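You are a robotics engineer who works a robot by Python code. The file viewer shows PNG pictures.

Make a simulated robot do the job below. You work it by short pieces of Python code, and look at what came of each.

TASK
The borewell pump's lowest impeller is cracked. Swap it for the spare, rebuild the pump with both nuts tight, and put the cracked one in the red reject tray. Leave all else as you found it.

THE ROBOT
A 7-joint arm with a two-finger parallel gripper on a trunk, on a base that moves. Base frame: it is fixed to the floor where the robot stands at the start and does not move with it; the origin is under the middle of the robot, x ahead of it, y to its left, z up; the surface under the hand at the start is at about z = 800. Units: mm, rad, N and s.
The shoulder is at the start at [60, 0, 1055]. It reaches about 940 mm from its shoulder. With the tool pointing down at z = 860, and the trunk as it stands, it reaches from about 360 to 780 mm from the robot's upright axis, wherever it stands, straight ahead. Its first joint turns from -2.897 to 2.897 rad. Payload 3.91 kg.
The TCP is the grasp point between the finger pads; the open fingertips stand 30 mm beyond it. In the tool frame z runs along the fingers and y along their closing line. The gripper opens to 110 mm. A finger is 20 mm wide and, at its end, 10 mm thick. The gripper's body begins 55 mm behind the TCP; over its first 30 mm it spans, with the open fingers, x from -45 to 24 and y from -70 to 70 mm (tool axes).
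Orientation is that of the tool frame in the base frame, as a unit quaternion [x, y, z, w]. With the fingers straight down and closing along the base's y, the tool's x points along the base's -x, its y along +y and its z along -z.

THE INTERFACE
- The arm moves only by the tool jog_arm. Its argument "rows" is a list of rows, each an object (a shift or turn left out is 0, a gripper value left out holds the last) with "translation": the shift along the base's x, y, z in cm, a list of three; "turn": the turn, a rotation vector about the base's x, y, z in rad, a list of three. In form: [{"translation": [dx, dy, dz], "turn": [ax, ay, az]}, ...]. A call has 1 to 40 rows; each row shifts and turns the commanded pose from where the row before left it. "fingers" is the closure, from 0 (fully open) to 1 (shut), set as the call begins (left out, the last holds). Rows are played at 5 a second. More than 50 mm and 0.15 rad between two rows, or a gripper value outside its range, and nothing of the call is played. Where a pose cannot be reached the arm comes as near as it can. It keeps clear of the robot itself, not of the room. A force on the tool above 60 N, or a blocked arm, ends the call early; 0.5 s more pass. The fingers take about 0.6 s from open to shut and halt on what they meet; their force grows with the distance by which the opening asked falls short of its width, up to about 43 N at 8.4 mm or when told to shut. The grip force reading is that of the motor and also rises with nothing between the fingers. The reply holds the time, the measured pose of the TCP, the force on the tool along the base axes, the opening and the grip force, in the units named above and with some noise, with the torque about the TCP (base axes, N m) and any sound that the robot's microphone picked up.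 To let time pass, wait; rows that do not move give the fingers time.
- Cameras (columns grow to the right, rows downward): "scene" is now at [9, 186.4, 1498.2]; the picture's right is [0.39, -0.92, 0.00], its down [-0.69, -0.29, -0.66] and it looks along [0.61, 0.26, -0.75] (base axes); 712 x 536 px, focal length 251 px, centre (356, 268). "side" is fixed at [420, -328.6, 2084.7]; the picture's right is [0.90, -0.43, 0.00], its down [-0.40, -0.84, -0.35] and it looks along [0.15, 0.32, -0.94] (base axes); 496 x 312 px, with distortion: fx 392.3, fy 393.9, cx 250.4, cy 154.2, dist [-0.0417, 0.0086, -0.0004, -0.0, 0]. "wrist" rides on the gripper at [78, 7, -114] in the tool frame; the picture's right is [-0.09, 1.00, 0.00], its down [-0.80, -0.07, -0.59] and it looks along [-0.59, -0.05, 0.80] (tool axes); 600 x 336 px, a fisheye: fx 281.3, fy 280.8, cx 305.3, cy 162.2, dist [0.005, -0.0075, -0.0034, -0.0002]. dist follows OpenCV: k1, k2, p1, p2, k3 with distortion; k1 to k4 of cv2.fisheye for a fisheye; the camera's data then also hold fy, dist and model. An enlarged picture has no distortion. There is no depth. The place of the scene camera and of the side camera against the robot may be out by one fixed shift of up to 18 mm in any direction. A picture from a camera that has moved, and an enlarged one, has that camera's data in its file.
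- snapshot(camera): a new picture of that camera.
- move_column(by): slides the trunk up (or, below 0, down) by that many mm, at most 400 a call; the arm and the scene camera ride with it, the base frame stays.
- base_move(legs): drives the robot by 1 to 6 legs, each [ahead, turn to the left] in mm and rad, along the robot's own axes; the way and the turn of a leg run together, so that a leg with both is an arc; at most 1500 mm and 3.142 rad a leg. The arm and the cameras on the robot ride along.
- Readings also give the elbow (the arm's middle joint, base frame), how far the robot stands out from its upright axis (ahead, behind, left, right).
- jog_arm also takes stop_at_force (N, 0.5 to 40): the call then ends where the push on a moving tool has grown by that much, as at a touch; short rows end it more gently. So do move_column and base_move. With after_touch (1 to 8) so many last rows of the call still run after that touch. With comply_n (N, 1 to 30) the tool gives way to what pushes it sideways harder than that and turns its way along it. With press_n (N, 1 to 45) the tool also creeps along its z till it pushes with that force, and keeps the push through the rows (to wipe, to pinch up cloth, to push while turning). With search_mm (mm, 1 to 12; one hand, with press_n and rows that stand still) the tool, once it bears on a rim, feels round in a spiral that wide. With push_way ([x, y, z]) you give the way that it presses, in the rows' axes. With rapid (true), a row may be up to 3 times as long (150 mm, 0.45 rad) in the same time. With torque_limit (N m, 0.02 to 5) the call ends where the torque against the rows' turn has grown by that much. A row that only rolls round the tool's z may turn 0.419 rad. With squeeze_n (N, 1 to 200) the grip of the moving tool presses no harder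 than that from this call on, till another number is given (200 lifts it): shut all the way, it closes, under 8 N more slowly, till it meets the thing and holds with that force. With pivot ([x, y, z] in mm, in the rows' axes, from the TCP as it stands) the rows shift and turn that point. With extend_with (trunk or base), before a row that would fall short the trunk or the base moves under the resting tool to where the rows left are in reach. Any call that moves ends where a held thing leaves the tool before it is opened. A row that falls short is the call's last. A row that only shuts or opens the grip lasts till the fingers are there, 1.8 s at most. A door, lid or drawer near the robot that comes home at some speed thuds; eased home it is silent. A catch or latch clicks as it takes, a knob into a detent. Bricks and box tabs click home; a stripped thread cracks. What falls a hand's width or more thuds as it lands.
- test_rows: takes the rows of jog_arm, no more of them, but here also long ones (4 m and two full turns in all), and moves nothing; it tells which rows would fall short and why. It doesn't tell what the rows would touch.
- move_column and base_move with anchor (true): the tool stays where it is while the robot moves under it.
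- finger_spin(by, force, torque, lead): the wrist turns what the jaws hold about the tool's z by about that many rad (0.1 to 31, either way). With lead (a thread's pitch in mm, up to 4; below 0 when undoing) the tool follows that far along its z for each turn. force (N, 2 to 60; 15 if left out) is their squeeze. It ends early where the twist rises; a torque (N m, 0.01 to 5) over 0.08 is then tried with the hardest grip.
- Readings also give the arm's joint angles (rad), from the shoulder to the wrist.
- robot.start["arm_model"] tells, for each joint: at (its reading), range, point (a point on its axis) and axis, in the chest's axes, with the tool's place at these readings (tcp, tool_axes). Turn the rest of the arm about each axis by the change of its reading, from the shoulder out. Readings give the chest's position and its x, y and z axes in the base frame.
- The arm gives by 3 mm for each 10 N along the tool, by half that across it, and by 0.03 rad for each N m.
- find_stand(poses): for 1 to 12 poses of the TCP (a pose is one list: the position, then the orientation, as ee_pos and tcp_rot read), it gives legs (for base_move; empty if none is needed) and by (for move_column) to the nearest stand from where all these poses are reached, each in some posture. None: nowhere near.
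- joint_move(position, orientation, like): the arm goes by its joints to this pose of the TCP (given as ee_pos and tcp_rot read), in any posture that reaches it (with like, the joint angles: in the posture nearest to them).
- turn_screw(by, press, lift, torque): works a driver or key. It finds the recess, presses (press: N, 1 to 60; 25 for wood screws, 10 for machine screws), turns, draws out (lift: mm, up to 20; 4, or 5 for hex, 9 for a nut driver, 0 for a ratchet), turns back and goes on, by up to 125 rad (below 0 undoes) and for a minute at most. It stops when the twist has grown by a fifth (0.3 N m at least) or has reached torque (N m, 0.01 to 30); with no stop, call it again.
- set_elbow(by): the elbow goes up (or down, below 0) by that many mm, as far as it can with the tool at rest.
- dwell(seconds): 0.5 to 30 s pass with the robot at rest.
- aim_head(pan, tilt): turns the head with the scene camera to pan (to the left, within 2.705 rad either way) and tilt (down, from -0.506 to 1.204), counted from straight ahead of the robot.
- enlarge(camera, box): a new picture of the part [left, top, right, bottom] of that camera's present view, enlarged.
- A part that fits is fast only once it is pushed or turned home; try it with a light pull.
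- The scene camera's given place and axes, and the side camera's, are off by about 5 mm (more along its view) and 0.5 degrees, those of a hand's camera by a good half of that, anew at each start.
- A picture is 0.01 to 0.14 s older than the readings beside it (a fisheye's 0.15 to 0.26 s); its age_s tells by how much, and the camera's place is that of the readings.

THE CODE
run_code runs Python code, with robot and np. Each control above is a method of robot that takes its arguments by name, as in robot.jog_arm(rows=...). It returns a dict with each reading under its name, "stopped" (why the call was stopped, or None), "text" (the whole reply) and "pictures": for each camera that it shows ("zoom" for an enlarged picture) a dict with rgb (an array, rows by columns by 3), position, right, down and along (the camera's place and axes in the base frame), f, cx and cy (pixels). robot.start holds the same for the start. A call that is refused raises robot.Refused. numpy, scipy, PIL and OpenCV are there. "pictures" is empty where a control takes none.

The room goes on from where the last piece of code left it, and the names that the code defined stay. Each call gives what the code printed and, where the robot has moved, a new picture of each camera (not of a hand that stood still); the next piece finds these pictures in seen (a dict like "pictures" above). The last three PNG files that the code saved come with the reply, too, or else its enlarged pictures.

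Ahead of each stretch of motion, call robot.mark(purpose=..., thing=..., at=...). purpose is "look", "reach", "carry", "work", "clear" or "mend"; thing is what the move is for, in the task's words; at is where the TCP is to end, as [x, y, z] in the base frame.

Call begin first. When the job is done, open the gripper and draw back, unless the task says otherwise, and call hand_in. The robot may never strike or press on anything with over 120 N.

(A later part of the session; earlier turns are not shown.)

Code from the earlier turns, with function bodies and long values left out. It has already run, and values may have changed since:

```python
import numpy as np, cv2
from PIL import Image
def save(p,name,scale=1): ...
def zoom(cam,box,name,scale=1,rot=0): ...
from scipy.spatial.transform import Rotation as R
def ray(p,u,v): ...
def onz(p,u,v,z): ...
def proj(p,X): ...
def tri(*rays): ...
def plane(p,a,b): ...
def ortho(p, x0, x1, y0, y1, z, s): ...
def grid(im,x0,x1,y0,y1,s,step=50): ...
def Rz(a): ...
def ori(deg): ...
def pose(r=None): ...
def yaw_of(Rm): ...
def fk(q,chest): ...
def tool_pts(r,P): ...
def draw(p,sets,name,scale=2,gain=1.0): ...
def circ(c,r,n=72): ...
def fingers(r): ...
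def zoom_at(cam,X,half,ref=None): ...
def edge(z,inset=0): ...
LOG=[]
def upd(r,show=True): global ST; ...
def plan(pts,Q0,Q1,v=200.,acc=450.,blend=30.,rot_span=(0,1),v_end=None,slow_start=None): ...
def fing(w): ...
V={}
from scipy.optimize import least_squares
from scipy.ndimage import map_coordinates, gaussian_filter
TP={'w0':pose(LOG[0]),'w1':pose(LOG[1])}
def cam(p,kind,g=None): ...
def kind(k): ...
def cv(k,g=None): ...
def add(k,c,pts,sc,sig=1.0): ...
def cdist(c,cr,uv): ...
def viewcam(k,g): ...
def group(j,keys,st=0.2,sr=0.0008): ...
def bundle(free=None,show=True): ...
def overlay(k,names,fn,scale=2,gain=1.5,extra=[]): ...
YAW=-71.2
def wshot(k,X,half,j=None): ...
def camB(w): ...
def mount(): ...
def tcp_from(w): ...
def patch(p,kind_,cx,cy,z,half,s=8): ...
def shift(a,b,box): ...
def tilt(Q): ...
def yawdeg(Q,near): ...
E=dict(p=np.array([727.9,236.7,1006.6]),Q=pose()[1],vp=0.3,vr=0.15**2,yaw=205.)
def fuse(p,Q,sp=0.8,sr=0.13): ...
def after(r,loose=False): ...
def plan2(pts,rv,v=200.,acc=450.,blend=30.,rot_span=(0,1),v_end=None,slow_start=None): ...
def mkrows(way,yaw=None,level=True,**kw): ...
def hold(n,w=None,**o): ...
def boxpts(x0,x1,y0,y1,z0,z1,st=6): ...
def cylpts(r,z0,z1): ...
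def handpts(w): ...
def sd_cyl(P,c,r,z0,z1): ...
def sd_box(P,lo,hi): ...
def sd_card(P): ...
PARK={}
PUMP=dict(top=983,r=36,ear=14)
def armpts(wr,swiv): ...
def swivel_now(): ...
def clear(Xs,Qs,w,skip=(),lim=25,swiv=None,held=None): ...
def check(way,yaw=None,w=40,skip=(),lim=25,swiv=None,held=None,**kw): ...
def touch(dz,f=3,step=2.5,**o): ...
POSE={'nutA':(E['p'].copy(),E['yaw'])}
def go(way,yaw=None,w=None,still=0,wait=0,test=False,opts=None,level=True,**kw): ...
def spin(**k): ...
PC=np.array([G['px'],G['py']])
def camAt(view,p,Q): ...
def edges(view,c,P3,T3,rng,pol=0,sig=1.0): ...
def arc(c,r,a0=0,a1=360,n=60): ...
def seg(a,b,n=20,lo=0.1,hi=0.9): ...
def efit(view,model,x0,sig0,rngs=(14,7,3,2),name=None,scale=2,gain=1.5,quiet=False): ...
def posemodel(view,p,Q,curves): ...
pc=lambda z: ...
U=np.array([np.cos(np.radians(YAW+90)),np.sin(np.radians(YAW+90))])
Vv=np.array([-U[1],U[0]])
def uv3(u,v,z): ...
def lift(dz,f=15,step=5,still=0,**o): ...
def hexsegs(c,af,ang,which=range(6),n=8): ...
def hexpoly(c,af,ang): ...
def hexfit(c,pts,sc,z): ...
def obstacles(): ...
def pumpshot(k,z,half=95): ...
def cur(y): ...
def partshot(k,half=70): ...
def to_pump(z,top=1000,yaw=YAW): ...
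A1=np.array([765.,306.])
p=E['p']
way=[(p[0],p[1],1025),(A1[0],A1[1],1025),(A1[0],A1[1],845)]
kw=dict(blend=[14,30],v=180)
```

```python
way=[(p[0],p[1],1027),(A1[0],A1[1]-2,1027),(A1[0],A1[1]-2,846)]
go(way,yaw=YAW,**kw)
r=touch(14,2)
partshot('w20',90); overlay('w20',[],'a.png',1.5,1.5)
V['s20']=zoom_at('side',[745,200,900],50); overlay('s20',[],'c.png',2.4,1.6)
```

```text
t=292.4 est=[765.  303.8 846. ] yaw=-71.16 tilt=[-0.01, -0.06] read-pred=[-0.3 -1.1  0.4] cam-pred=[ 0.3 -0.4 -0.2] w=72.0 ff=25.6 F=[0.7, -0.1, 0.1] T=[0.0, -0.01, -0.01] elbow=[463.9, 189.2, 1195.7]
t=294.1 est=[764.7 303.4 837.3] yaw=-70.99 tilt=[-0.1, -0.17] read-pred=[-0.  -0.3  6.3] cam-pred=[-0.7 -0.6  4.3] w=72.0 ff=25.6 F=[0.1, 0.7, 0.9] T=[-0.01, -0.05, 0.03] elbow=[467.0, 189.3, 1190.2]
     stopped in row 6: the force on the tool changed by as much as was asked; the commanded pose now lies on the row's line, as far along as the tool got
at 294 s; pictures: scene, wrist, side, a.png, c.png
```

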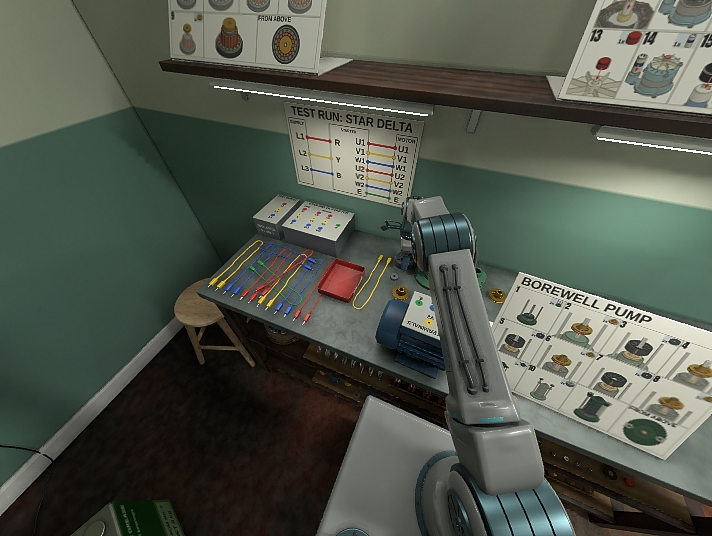

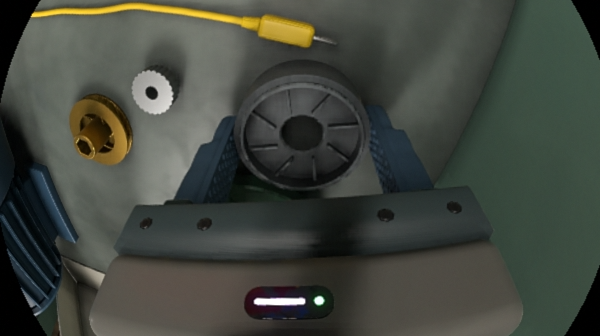

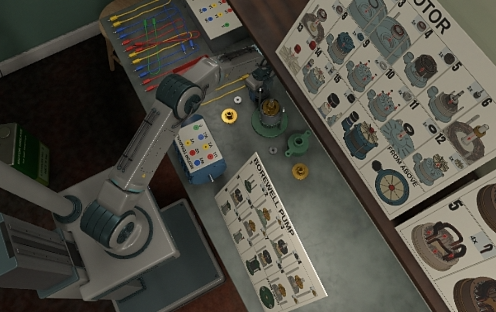

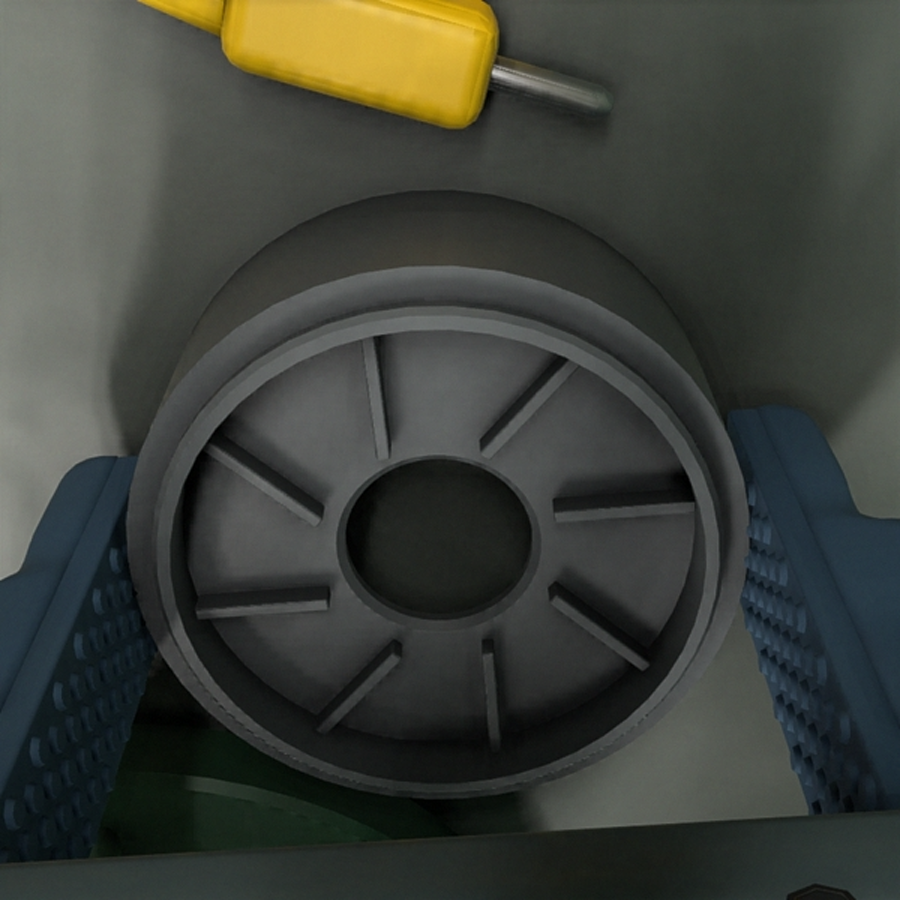

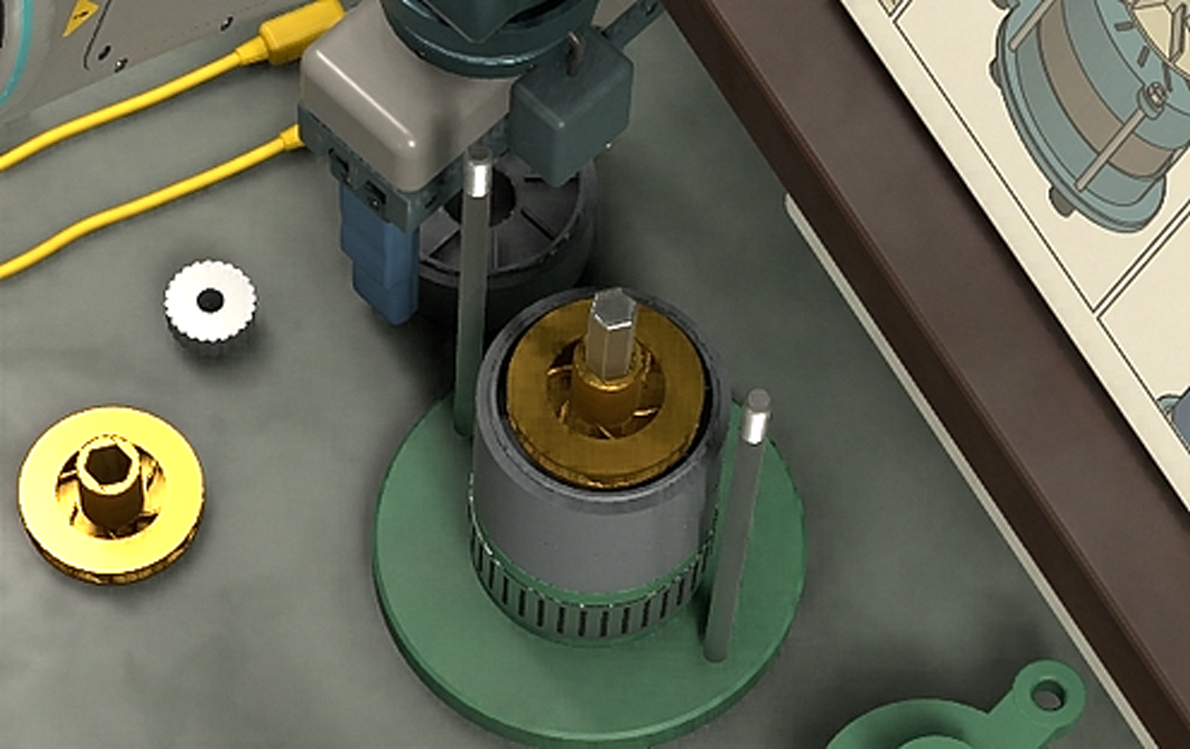

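```python
POSE['D3']=(E['p'].copy(),E['Q'],E['yaw']); PARK['D3']=(tuple(E['p'][:2]),36,29)
p=E['p']
way=[(p[0],p[1],1018),uv3(0,0,1018),uv3(0,0,944)]
kw=dict(blend=[40,35],slow_start=(25,90),v_end=(30,70))
check(way,YAW,80,lim=22,**kw)
robot.mark(purpose='reach',thing='third impeller',at=list(uv3(0,0,944)))
go(way,yaw=YAW,w=80,wait=3,**kw)
hold(2,w=0,squeeze_n=25)
pumpshot('w21',925); overlay('w21',[],'a.png',1.6,1.3)
```

```text
swivel 12 finger-D3 4 at [765, 304, 837]; finger-stack 4 at [745, 186, 944]; finger-rodA 12 at [756, 249, 1018]
t=298.0 est=[744.7 185.4 944. ] yaw=-71.15 tilt=[-0.01, -0.04] read-pred=[ 0.3 -1.3  0.2] cam-pred=[-0.2 -0.6 -0. ] w=80.1 ff=0.1 F=[-1.1, -0.5, -0.5] T=[0.0, 0.0, 0.01] elbow=[427.8, 127.2, 1299.3]
t=300.8 est=[744.7 185.3 944.1] yaw=-71.24 tilt=[0.04, -0.05] read-pred=[ 0.2 -0.7  0.7] cam-pred=[-0.2  0.2 -0.3] w=19.0 ff=21.6 F=[2.0, 0.2, 0.4] T=[0.0, -0.03, -0.01] elbow=[428.0, 126.3, 1296.6]
     mean force: [0.56, 0.18, -0.01]
at 301 s; pictures: scene, wrist, side, a.png
```

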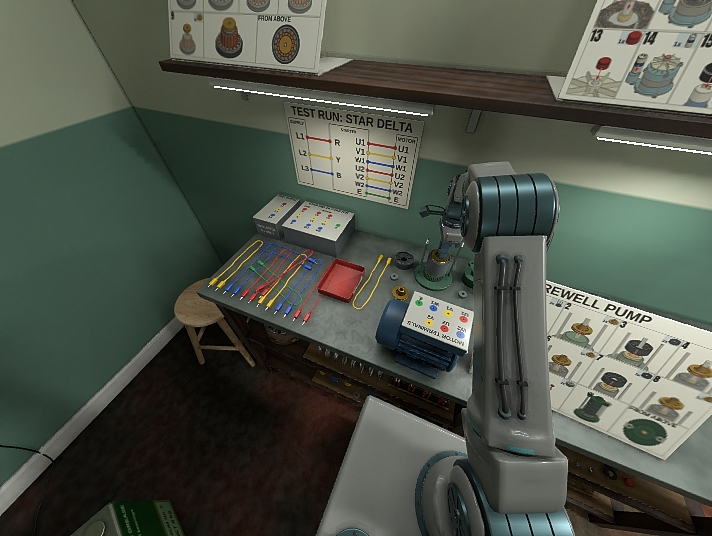

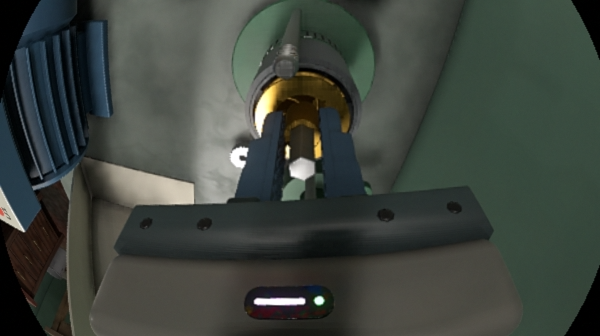

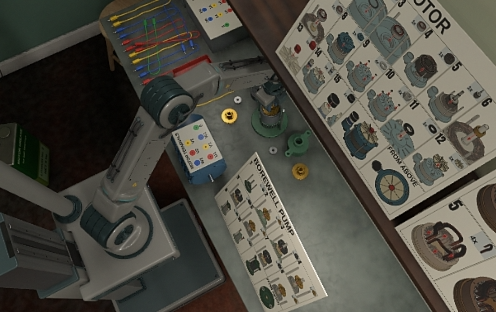

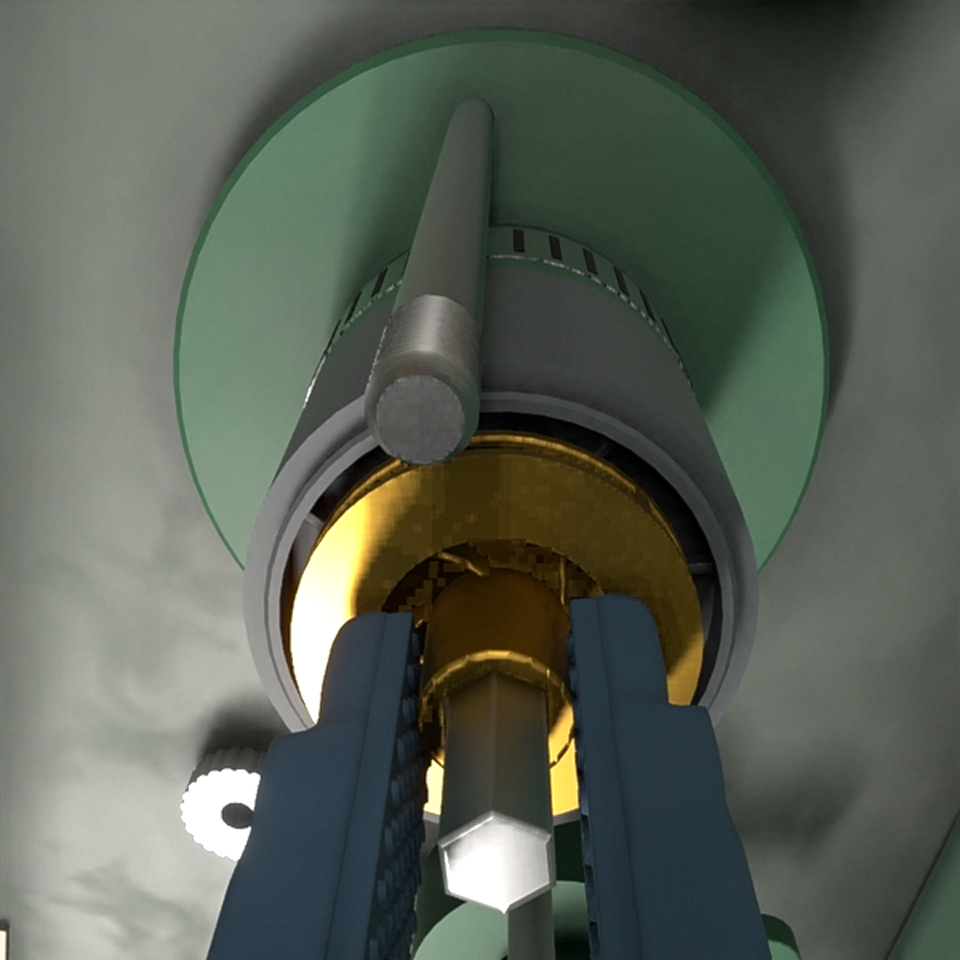

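```python
POSE['I3_on']=(E['p'].copy(),E['Q'],E['yaw'])
PUMP.update(top=905)
L2=np.array([621.,198.]); p=E['p']
way=[(p[0],p[1],1014),uv3(-70,0,1014),(L2[0]+6,L2[1]-6,950),(L2[0],L2[1],900),(L2[0],L2[1],847)]
kw=dict(blend=[9,35,40,25],v=180,slow_start=(58,45))
check(way,YAW,20,lim=22,held=(28,12,26),**kw)
robot.mark(purpose='carry',thing='third impeller',at=[L2[0],L2[1],841])
go(way,yaw=YAW,**kw)
r=touch(11,2)
partshot('w22'); overlay('w22',[],'a.png',1.3,1.5)
V['s22']=zoom_at('side',[745,186,920],42); overlay('s22',[],'c.png',2.,1.6)
```

```text
swivel 11 held-stack -3 at [745, 185, 944]; finger-shaft 3 at [745, 185, 944]; finger-stack 9 at [745, 185, 944]; held-I4 14 at [621, 198, 847]; held-shaft 17 at [705, 172, 1014]; held-rodB 20 at [745, 185, 987]; held-rodA 21 at [745, 185, 944]; body-motor 21 at [621, 198, 857]
t=303.2 est=[ 706.2  170.5 1011.9] yaw=-71.51 tilt=[0.26, 0.07] read-pred=[ 85.1 -28.3 165.4] cam-pred=[ 85.4 -26.7 164.6] w=0.0 ff=33.8 F=[-0.2, 0.3, -0.8] T=[0.04, 0.01, 0.02] elbow=[382.2, 110.6, 1348.0]
     stopped in row 11: the held thing left the tool; the commanded pose is now the measured one
t=304.5 est=[ 706.   171.  1000.9] yaw=-71.51 tilt=[0.25, 0.01] read-pred=[-0.6  0.6 -0.1] cam-pred=[0.1 1.5 0.3] w=0.0 ff=32.9 F=[0.2, 0.4, 0.6] T=[0.02, -0.01, -0.01] elbow=[384.0, 111.2, 1345.4]
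at 305 s; pictures: scene, wrist, side, a.png, c.png
```

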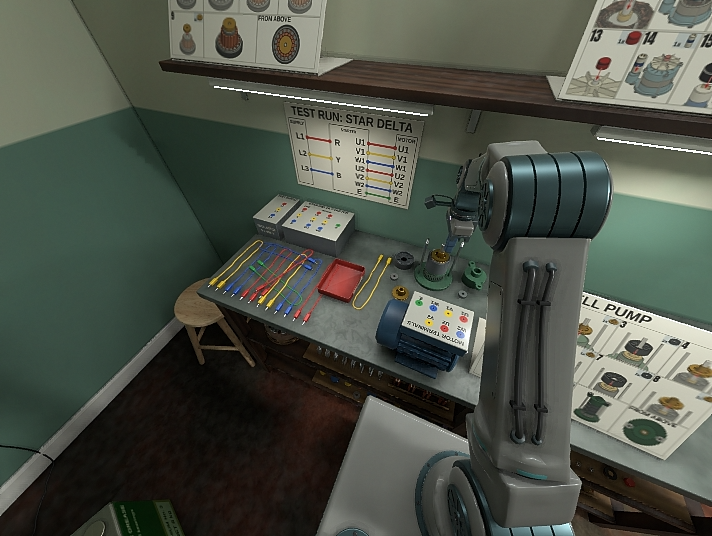

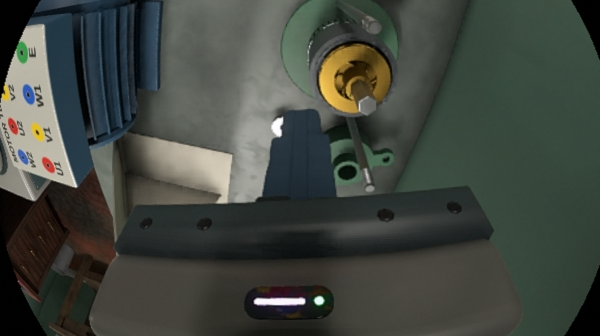

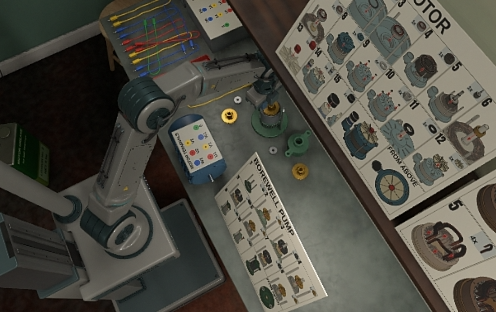

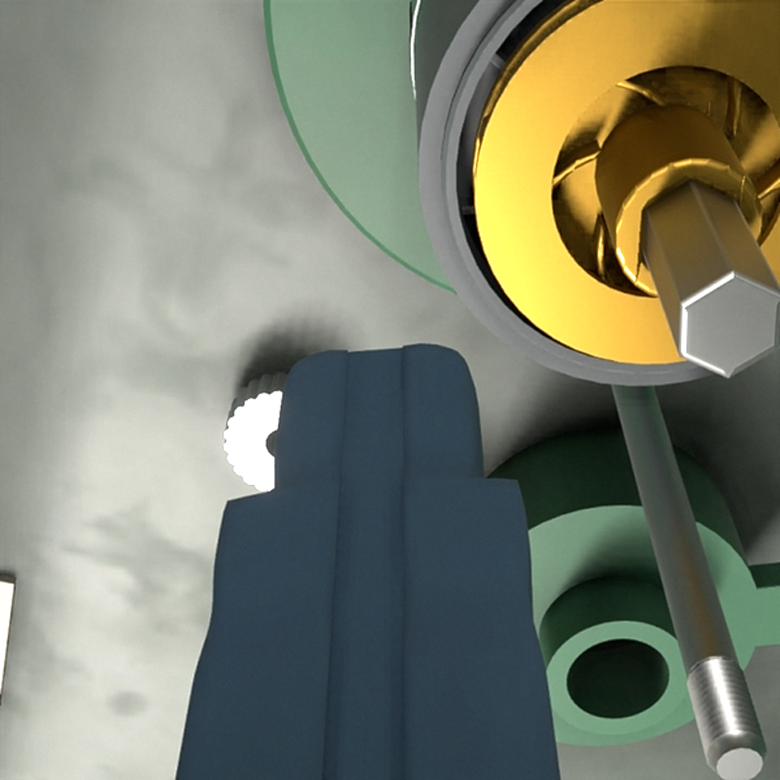

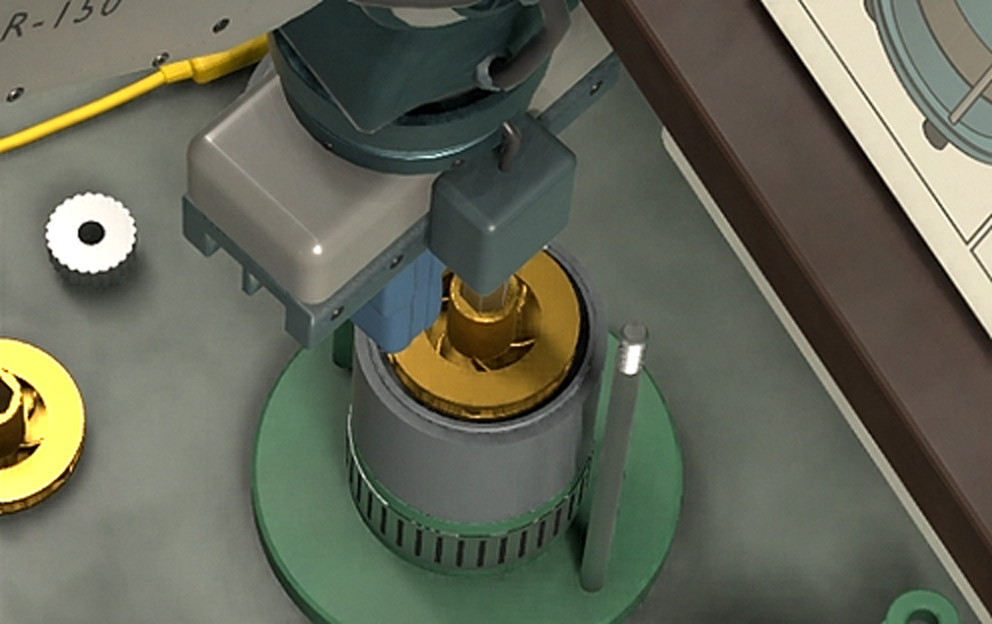

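```python
print(LOG[-2]['text'])
a=ortho(cv('s20'),670,820,110,260,812,5); b=ortho(cv('s22'),670,820,110,260,812,5)
a2=ortho(cv('s20'),700,790,140,230,911,8.34); b2=ortho(cv('s22'),700,790,140,230,911,8.34)
im=np.vstack([np.hstack([a,b]),np.hstack([a2[:750,:750],b2[:750,:750]])])
Image.fromarray(np.clip(im*1.6,0,255).astype(np.uint8)).save('a.png')
V['c22']=zoom_at('scene',[745,186,930],59); overlay('c22',['pl','sb'],'b.png',1.6,1.6,[(circ(pc(911),27.9),(0,255,255))])
wshot('w22b',uv3(0,10,930),60); TP['w22b']=(E['p'].copy(),E['Q']); overlay('w22b',[],'c.png',1.8,1.3)
```

```text
t: 303.2
ee_pos: [706.1, 169.7, 1012.4]
tcp_rot: [0.584, 0.811, 0.001, -0.002]
ft_force: [-0.2, 0.3, -0.8]
ft_torque: [0.04, 0.01, 0.02]
gripper_width: 0.0
finger_force: 33.8
joint angles: [-0.442, 0.604, -0.295, 1.477, 0.192, 1.087, 1.403]
elbow: [382.2, 110.6, 1348.0]
joints allow a turn about the tool's z of: [2.094, -5.236]
trunk travel left (down, up): [-500.0, 110.0]
robot x, y, heading: [100.9, 1.5, 0.05]
stands out: [672.0, 253.0, 271.0, 258.0]
chest position: [102.8, 3.6, 1054.9]
chest axes: [[0.9988, 0.0485, -0.0005], [-0.0485, 0.9988, -0.0001], [0.0005, 0.0001, 1.0]]
head pan, tilt: [0.4, 0.843]
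stopped in row 11: the held thing left the tool; the commanded pose is now the measured one
at 305 s; pictures: a.png, b.png, c.png
```

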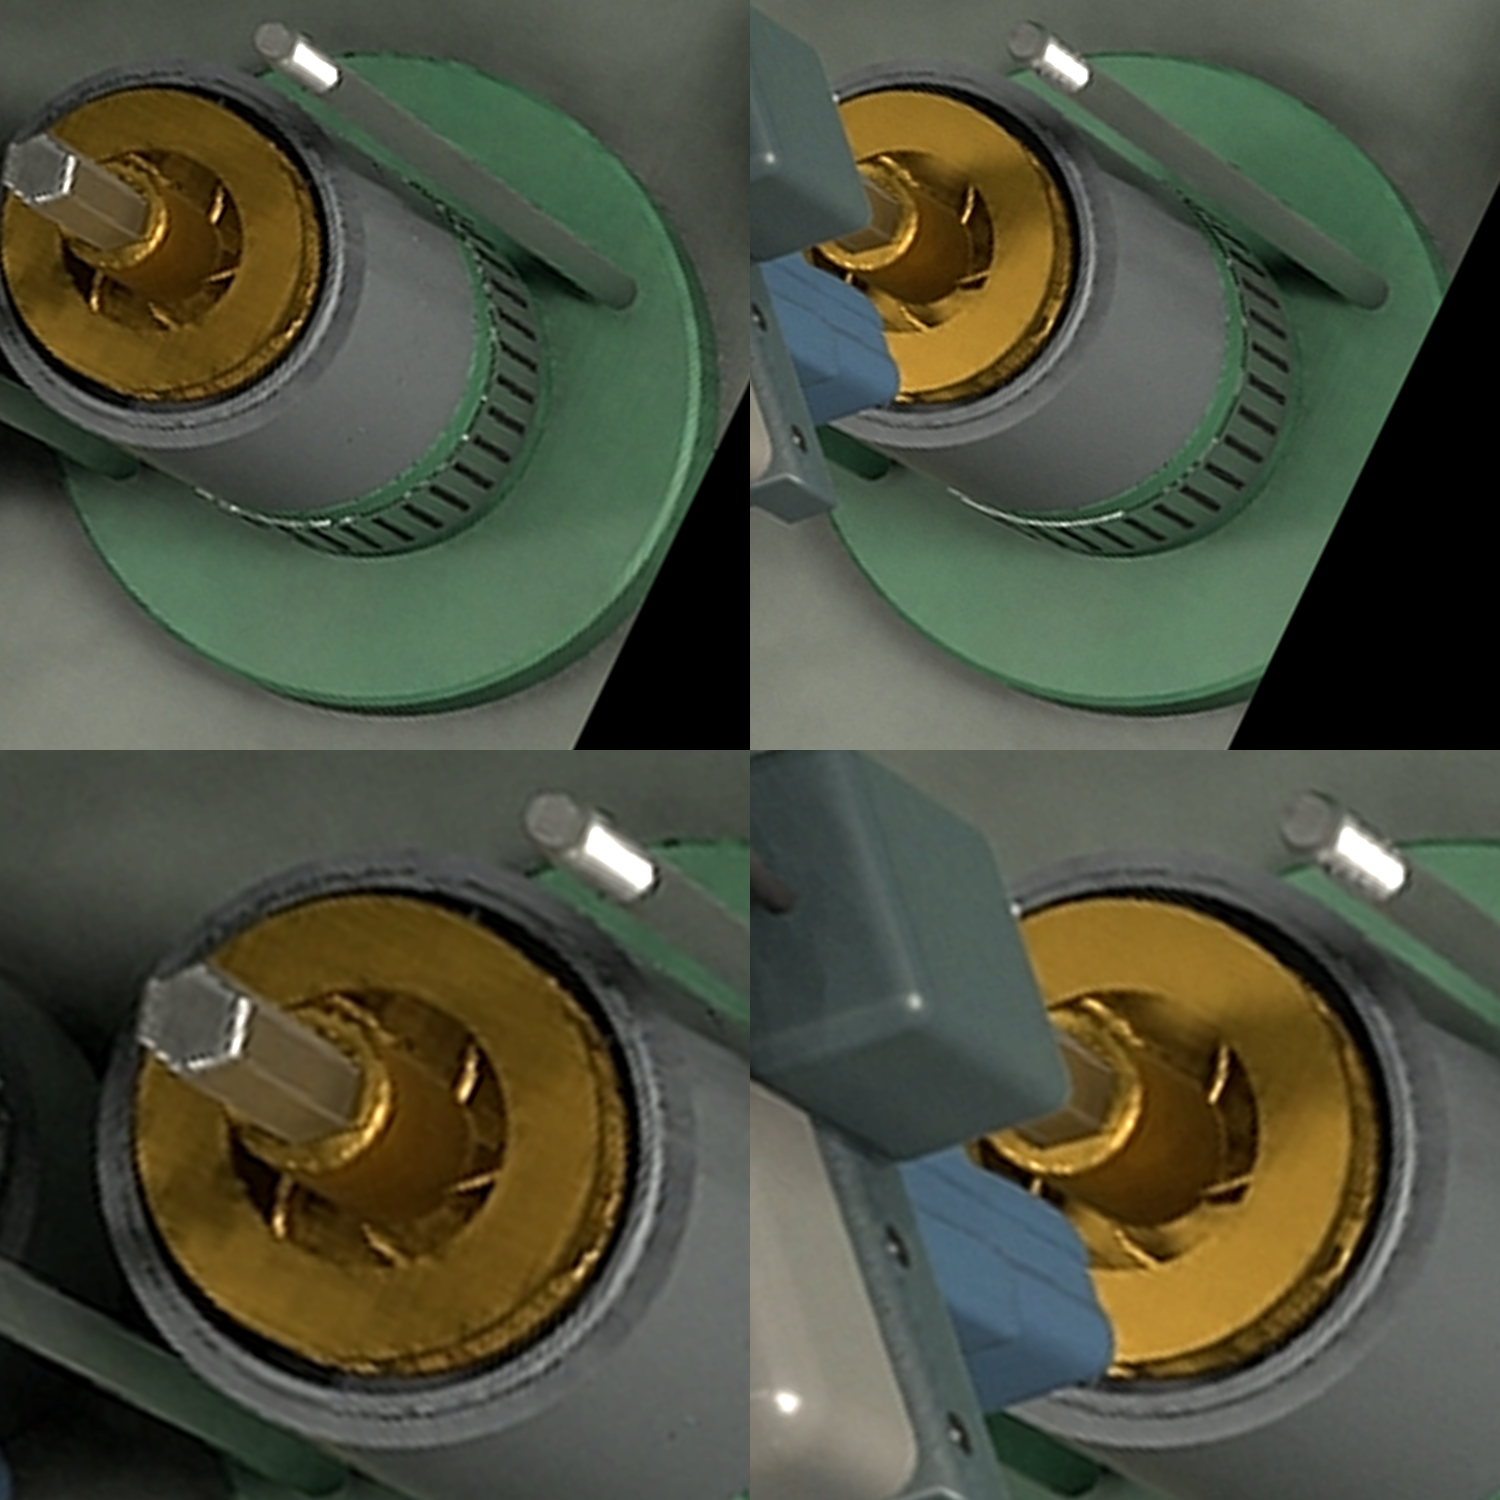

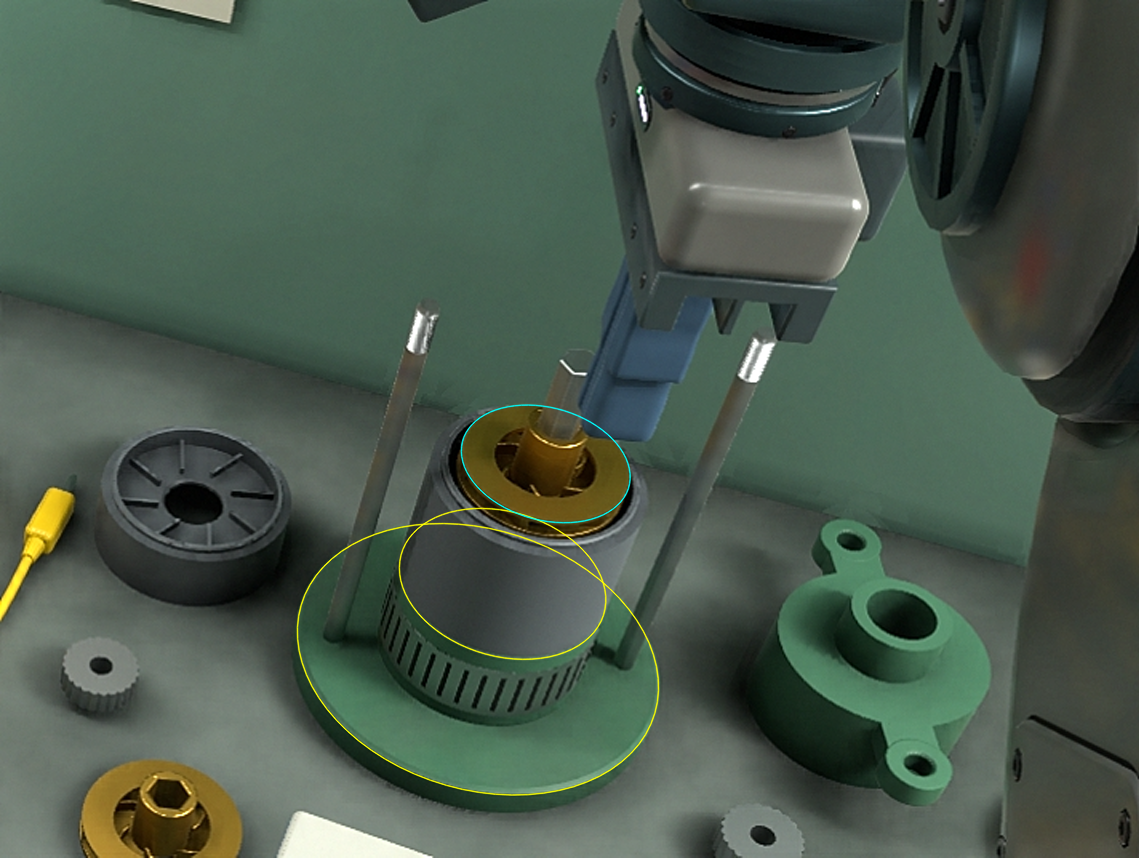

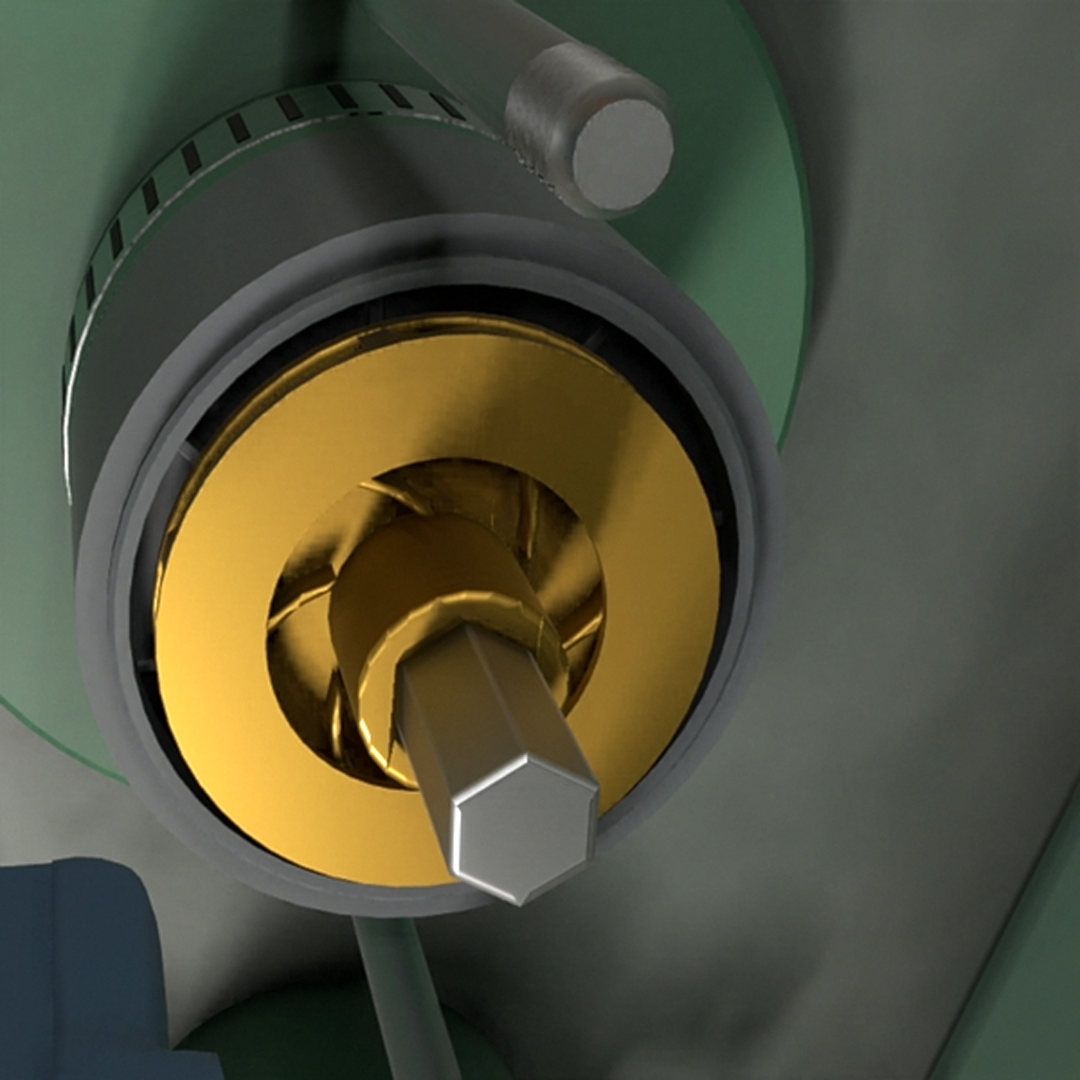

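```python
_IM={}
def prep(view):
    k=id(view['rgb'])
    if k not in _IM:
        img=np.sqrt(np.asarray(view['rgb']).astype(float)+4); _IM[k]=(view['rgb'],np.stack([gaussian_filter(img[...,i],0.9) for i in range(3)],-1))
    return _IM[k][1]
def edges2(view,c,P3,T3,pol,rng):
    img=prep(view); a=proj(c,P3); t=proj(c,P3+T3*0.01)-a; t/=np.linalg.norm(t,axis=1)[:,None]; n=np.stack([t[:,1],-t[:,0]],1)
    s=np.arange(-rng,rng+0.01,0.1); prof=0
    for k in (-1.5,0,1.5):
        uv=a[:,None,:]+s[None,:,None]*n[:,None,:]+k*t[:,None,:]-0.5
        prof=prof+np.stack([map_coordinates(img[...,i],[uv[...,1],uv[...,0]],order=1,mode='nearest') for i in range(3)],-1)/3
    g=gaussian_filter(np.gradient(prof,axis=1)*10,(0,4,0))
    m=np.where(pol[:,None]==0,np.linalg.norm(g,axis=2),np.maximum(pol[:,None]*g.sum(2)/1.73,0))
    i=m.argmax(1); h,w=img.shape[:2]
    ok=(i>0)&(i<len(s)-1)&(a[:,0]>3)&(a[:,0]<w-3)&(a[:,1]>3)&(a[:,1]<h-3)&(m.max(1)>0.06)
    return a+s[i][:,None]*n,n,m.max(1),ok
def stackc(cur):
    return np.vstack([c[0] for c in cur]),np.vstack([c[1] for c in cur]),np.concatenate([np.full(len(c[0]),c[2] if len(c)>2 else 0) for c in cur])
def mfit(items,g,sig,rngs=(10,5,2.5,1.5),show=True):
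    """items: [(view,fn(g)->(camera,curves))]; g: dict of start values; sig: prior sigmas of the free ones"""
    keys=list(sig); g=dict(g); x0=np.array([g[k] for k in keys],float); x=x0.copy(); s0=np.array([sig[k] for k in keys],float)
    def gg(y): d=dict(g); d.update(zip(keys,y)); return d
    for rng in rngs:
        found=[]
        for v,fn in items:
            c,cur=fn(gg(x)); P,T,pol=stackc(cur); uv,n,st,ok=edges2(v,c,P,T,pol,rng); found.append((uv,n,np.minimum(st/0.3,1)*ok,ok))
        s_=max(0.4,rng/6)
        def res(y):
            d=gg(y); out=[]
            for (v,fn),(uv,n,wt,ok) in zip(items,found):
                c,cur=fn(d); e=((proj(c,np.vstack([a[0] for a in cur]))-uv)*n).sum(1); out.append(wt*np.sign(e)*np.sqrt(np.log1p((e/s_)**2))*0.5)
            return np.concatenate(out+[(y-x0)/s0])
        s=least_squares(res,x,x_scale=s0,max_nfev=15); x=s.x
    d=gg(x); sd=dict(zip(keys,np.sqrt(np.diag(np.linalg.pinv(s.jac.T@s.jac))))); d['_pts']=[]
    for (v,fn),(uv,n,wt,ok) in zip(items,found):
        c,cur=fn(d); q=proj(c,np.vstack([a[0] for a in cur])); e=((q-uv)*n).sum(1); d['_pts'].append((v,q,ok&(abs(e)<0.7)))
    if show: print(' '.join(f"{k}={d[k]:.2f}±{sd[k]:.2f}" for k in keys),'inl',[f"{int(o.sum())}/{len(o)}" for _,_,o in d['_pts']])
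    return d
def showfit(d,name,scale=1.6,gain=1.4,idx=None):
    ims=[]
    for i,(v,q,ok) in enumerate(d['_pts']):
        if idx is not None and i not in idx: continue
        im=cv2.resize(np.clip(np.asarray(v['rgb']).astype(float)*gain,0,255).astype(np.uint8),None,fx=scale,fy=scale,interpolation=cv2.INTER_CUBIC)
        for a,o in zip(q,ok): cv2.circle(im,tuple(int(round(b)) for b in a*scale-0.5),1,(0,255,255) if o else (255,0,0),-1)
        ims.append(im)
    Image.fromarray(np.hstack(ims)).save(name)
def rodlines(c,xy,r,z0,z1,n=14):
    d=np.array(xy)-c['position'][:2]; D=np.linalg.norm(d); d/=D; nn=np.array([-d[1],d[0]]); a=np.arcsin(r/D); out=[]
    for s_ in (1,-1):
        q=np.array(xy)+r*(s_*nn*np.cos(a)-d*np.sin(a)); out.append(seg((*q,z0),(*q,z1),n,0,1))
    return out
M=dict(rv=52.6,zr=977.3,rr=2.9,zs=956.4,af=11.3,ha=-11.2,rp=64.3,zp=812.3,ro=3.95)
def vcam(k,g):
    p,Q=TP[k]; return camAt(V[k],p+np.r_[g[k+'u']*U+g[k+'v']*Vv,g[k+'z']],R.from_rotvec(np.radians(np.r_[g[k+'a']*U+g[k+'b']*Vv,g[k+'c']]))*Q)
def vpar(k,g,sig,st=1.0,sr=0.1,sz=None):
    for a in 'uvzabc': g[k+a]=0.; sig[k+a]=sr if a in 'abc' else (sz if (a=='z' and sz) else st)
def pumpcurves(g,c,shaft=True,rodB=False,plate=(20,200)):
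    A=PC+Vv*g['rv']; Bq=PC-Vv*g['rv']
    cur=[arc((*A,g['zr']),g['rr'],n=36),arc((*PC,g['zp']),g['rp'],*plate,70)+(POLP,)]+rodlines(c,A,g['ro'],822,900)
    if shaft: cur+=hexsegs((*PC,g['zs']),g['af'],g['ha'])
    if rodB: cur+=[arc((*Bq,g['zr']),g['rr'],n=24)]
    return cur
POLP=1
TP['w22']=TP['w22b']
g=dict(M); sig=dict(zs=1,af=0.5,ha=1,rp=1,zp=1,rr=0.2,ro=0.2)
ks=['w15','w18','w21','w22b']
for k in ks: vpar(k,g,sig)
def mk(k,**o): return (V[k],lambda g:(vcam(k,g),pumpcurves(g,vcam(k,g),**o)))
for POLP in (1,-1):
    d=mfit([mk(k) for k in ks],g,sig); showfit(d,'a.png' if POLP==1 else 'b.png',1.3,idx=(1,2))
```

```text
zs=956.70±0.22 af=11.34±0.05 ha=-11.43±0.60 rp=64.09±0.13 zp=811.99±0.44 rr=2.89±0.01 ro=3.86±0.05 w15u=-0.30±0.06 w15v=-0.36±0.10 w15z=-0.18±0.38 w15a=-0.09±0.04 w15b=-0.00±0.02 w15c=-0.00±0.06 w18u=-0.21±0.05 w18v=-0.69±0.12 w18z=-0.79±0.35 w18a=-0.06±0.05 w18b=-0.19±0.02 w18c=0.05±0.06 w21u=-0.18±0.05 w21v=-0.19±0.11 w21z=-0.18±0.35 w21a=0.07±0.04 w21b=-0.11±0.02 w21c=-0.05±0.06 w22bu=0.87±0.07 w22bv=0.07±0.06 w22bz=1.51±0.38 w22ba=-0.16±0.06 w22bb=0.06±0.04 w22bc=0.04±0.07 inl ['142/182', '127/182', '138/182', '73/182']
zs=956.67±0.22 af=11.37±0.05 ha=-11.08±0.60 rp=65.93±0.15 zp=810.33±0.57 rr=2.89±0.01 ro=4.07±0.04 w15u=-0.33±0.06 w15v=-0.42±0.11 w15z=-0.35±0.40 w15a=-0.13±0.05 w15b=0.14±0.03 w15c=0.00±0.06 w18u=-0.40±0.06 w18v=-0.85±0.13 w18z=-0.98±0.36 w18a=-0.08±0.05 w18b=-0.04±0.03 w18c=0.01±0.06 w21u=-0.26±0.06 w21v=-0.23±0.12 w21z=-0.16±0.36 w21a=0.01±0.05 w21b=-0.02±0.03 w21c=-0.07±0.06 w22bu=0.76±0.11 w22bv=0.09±0.07 w22bz=1.62±0.39 w22ba=-0.07±0.10 w22bb=-0.03±0.10 w22bc=0.03±0.07 inl ['120/182', '101/182', '123/182', '56/182']
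at 305 s; pictures: a.png, b.png
```

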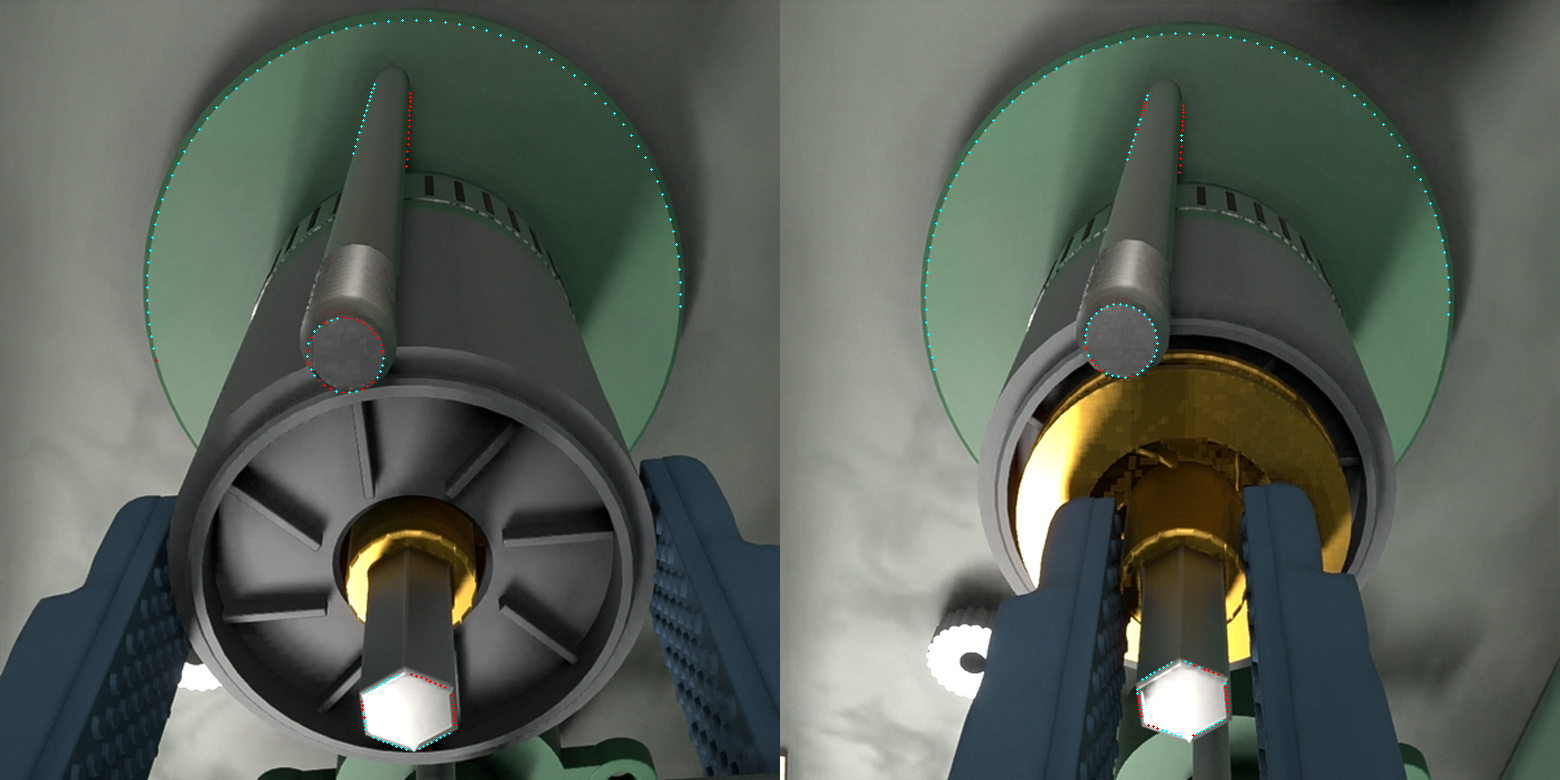

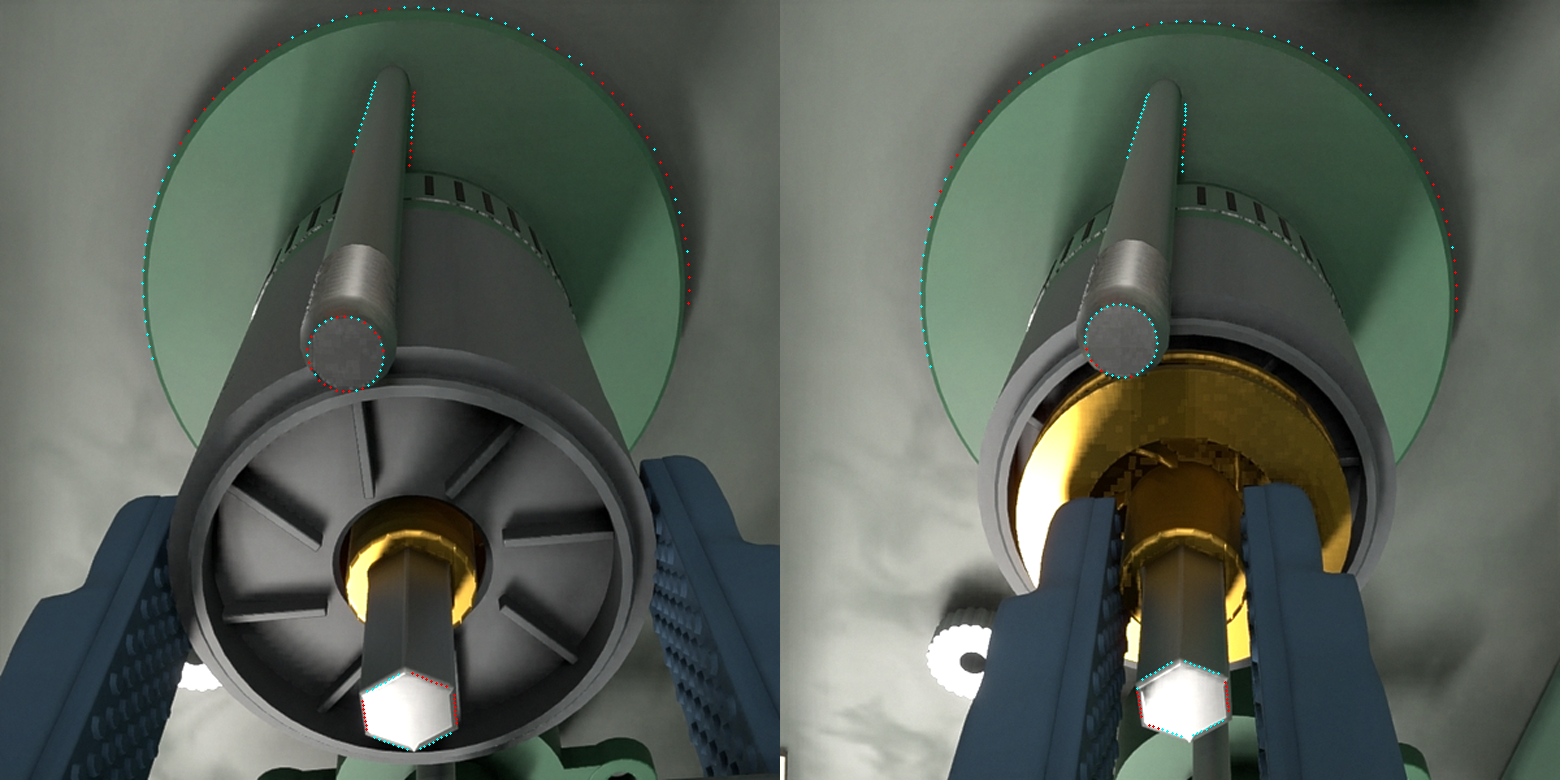

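```python
POLP=1; M.update(zs=956.7,af=11.34,ha=-11.3,rp=64.09,zp=812.0,rr=2.89,ro=3.9)
E['p']=E['p']+np.r_[0.6*U,0.6]
robot.mark(purpose='mend',thing='third impeller',at=list(uv3(0,0,944)))
way=[uv3(0,0.3,1000),uv3(0,0.3,943.5)]
go(way,yaw=YAW,w=32,blend=18,v_end=(30,70),wait=1)
hold(3,w=0,squeeze_n=30)
def locate(k,shaft=True,rodB=False,sz=None,name=None,st=1.0,plate=(20,200),apply=False):
    g=dict(M); sig={}; vpar(k,g,sig,st=st,sz=sz)
    d=mfit([mk(k,shaft=shaft,rodB=rodB,plate=plate)],g,sig)
    p=TP[k][0]+np.r_[d[k+'u']*U+d[k+'v']*Vv,d[k+'z']]; Q=R.from_rotvec(np.radians(np.r_[d[k+'a']*U+d[k+'b']*Vv,d[k+'c']]))*TP[k][1]
    print('  hand: u=%.2f v=%.2f z=%.2f'%((p[:2]-PC)@U,(p[:2]-PC)@Vv,p[2]),'tilt',np.round(tilt(Q),2).tolist(),'yaw %.2f'%yawdeg(Q,YAW))
    if name: showfit(d,name)
    return p,Q
pumpshot('w23',925); p23,Q23=locate('w23',name='a.png')
```

```text
t=306.8 est=[744.4 186.3 943.5] yaw=-71.34 tilt=[0.09, -0.02] read-pred=[ 0.2  0.7 -0.3] cam-pred=[-1.2  0.2  0.2] w=32.1 ff=0.2 F=[0.5, -0.1, -0.1] T=[-0.01, 0.0, 0.03] elbow=[428.7, 130.0, 1300.2]
t=307.9 est=[744.4 186.5 943.1] yaw=-71.27 tilt=[0.0, -0.05] read-pred=[ 0.2  0.9 -0.3] cam-pred=[-0.4  0.4 -2.4] w=19.0 ff=27.1 F=[-0.3, -1.3, 0.4] T=[-0.02, 0.0, -0.03] elbow=[428.1, 130.5, 1298.1]
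     mean force: [0.33, -0.05, 0.43]
w23u=-0.32±0.05 w23v=0.18±0.04 w23z=-0.86±0.11 w23a=-0.19±0.02 w23b=-0.20±0.02 w23c=0.09±0.06 inl ['132/182']
  hand: u=-0.42 v=0.88 z=942.24 tilt [-0.11, -0.31] yaw -71.18
at 308 s; pictures: scene, wrist, side, a.png
```

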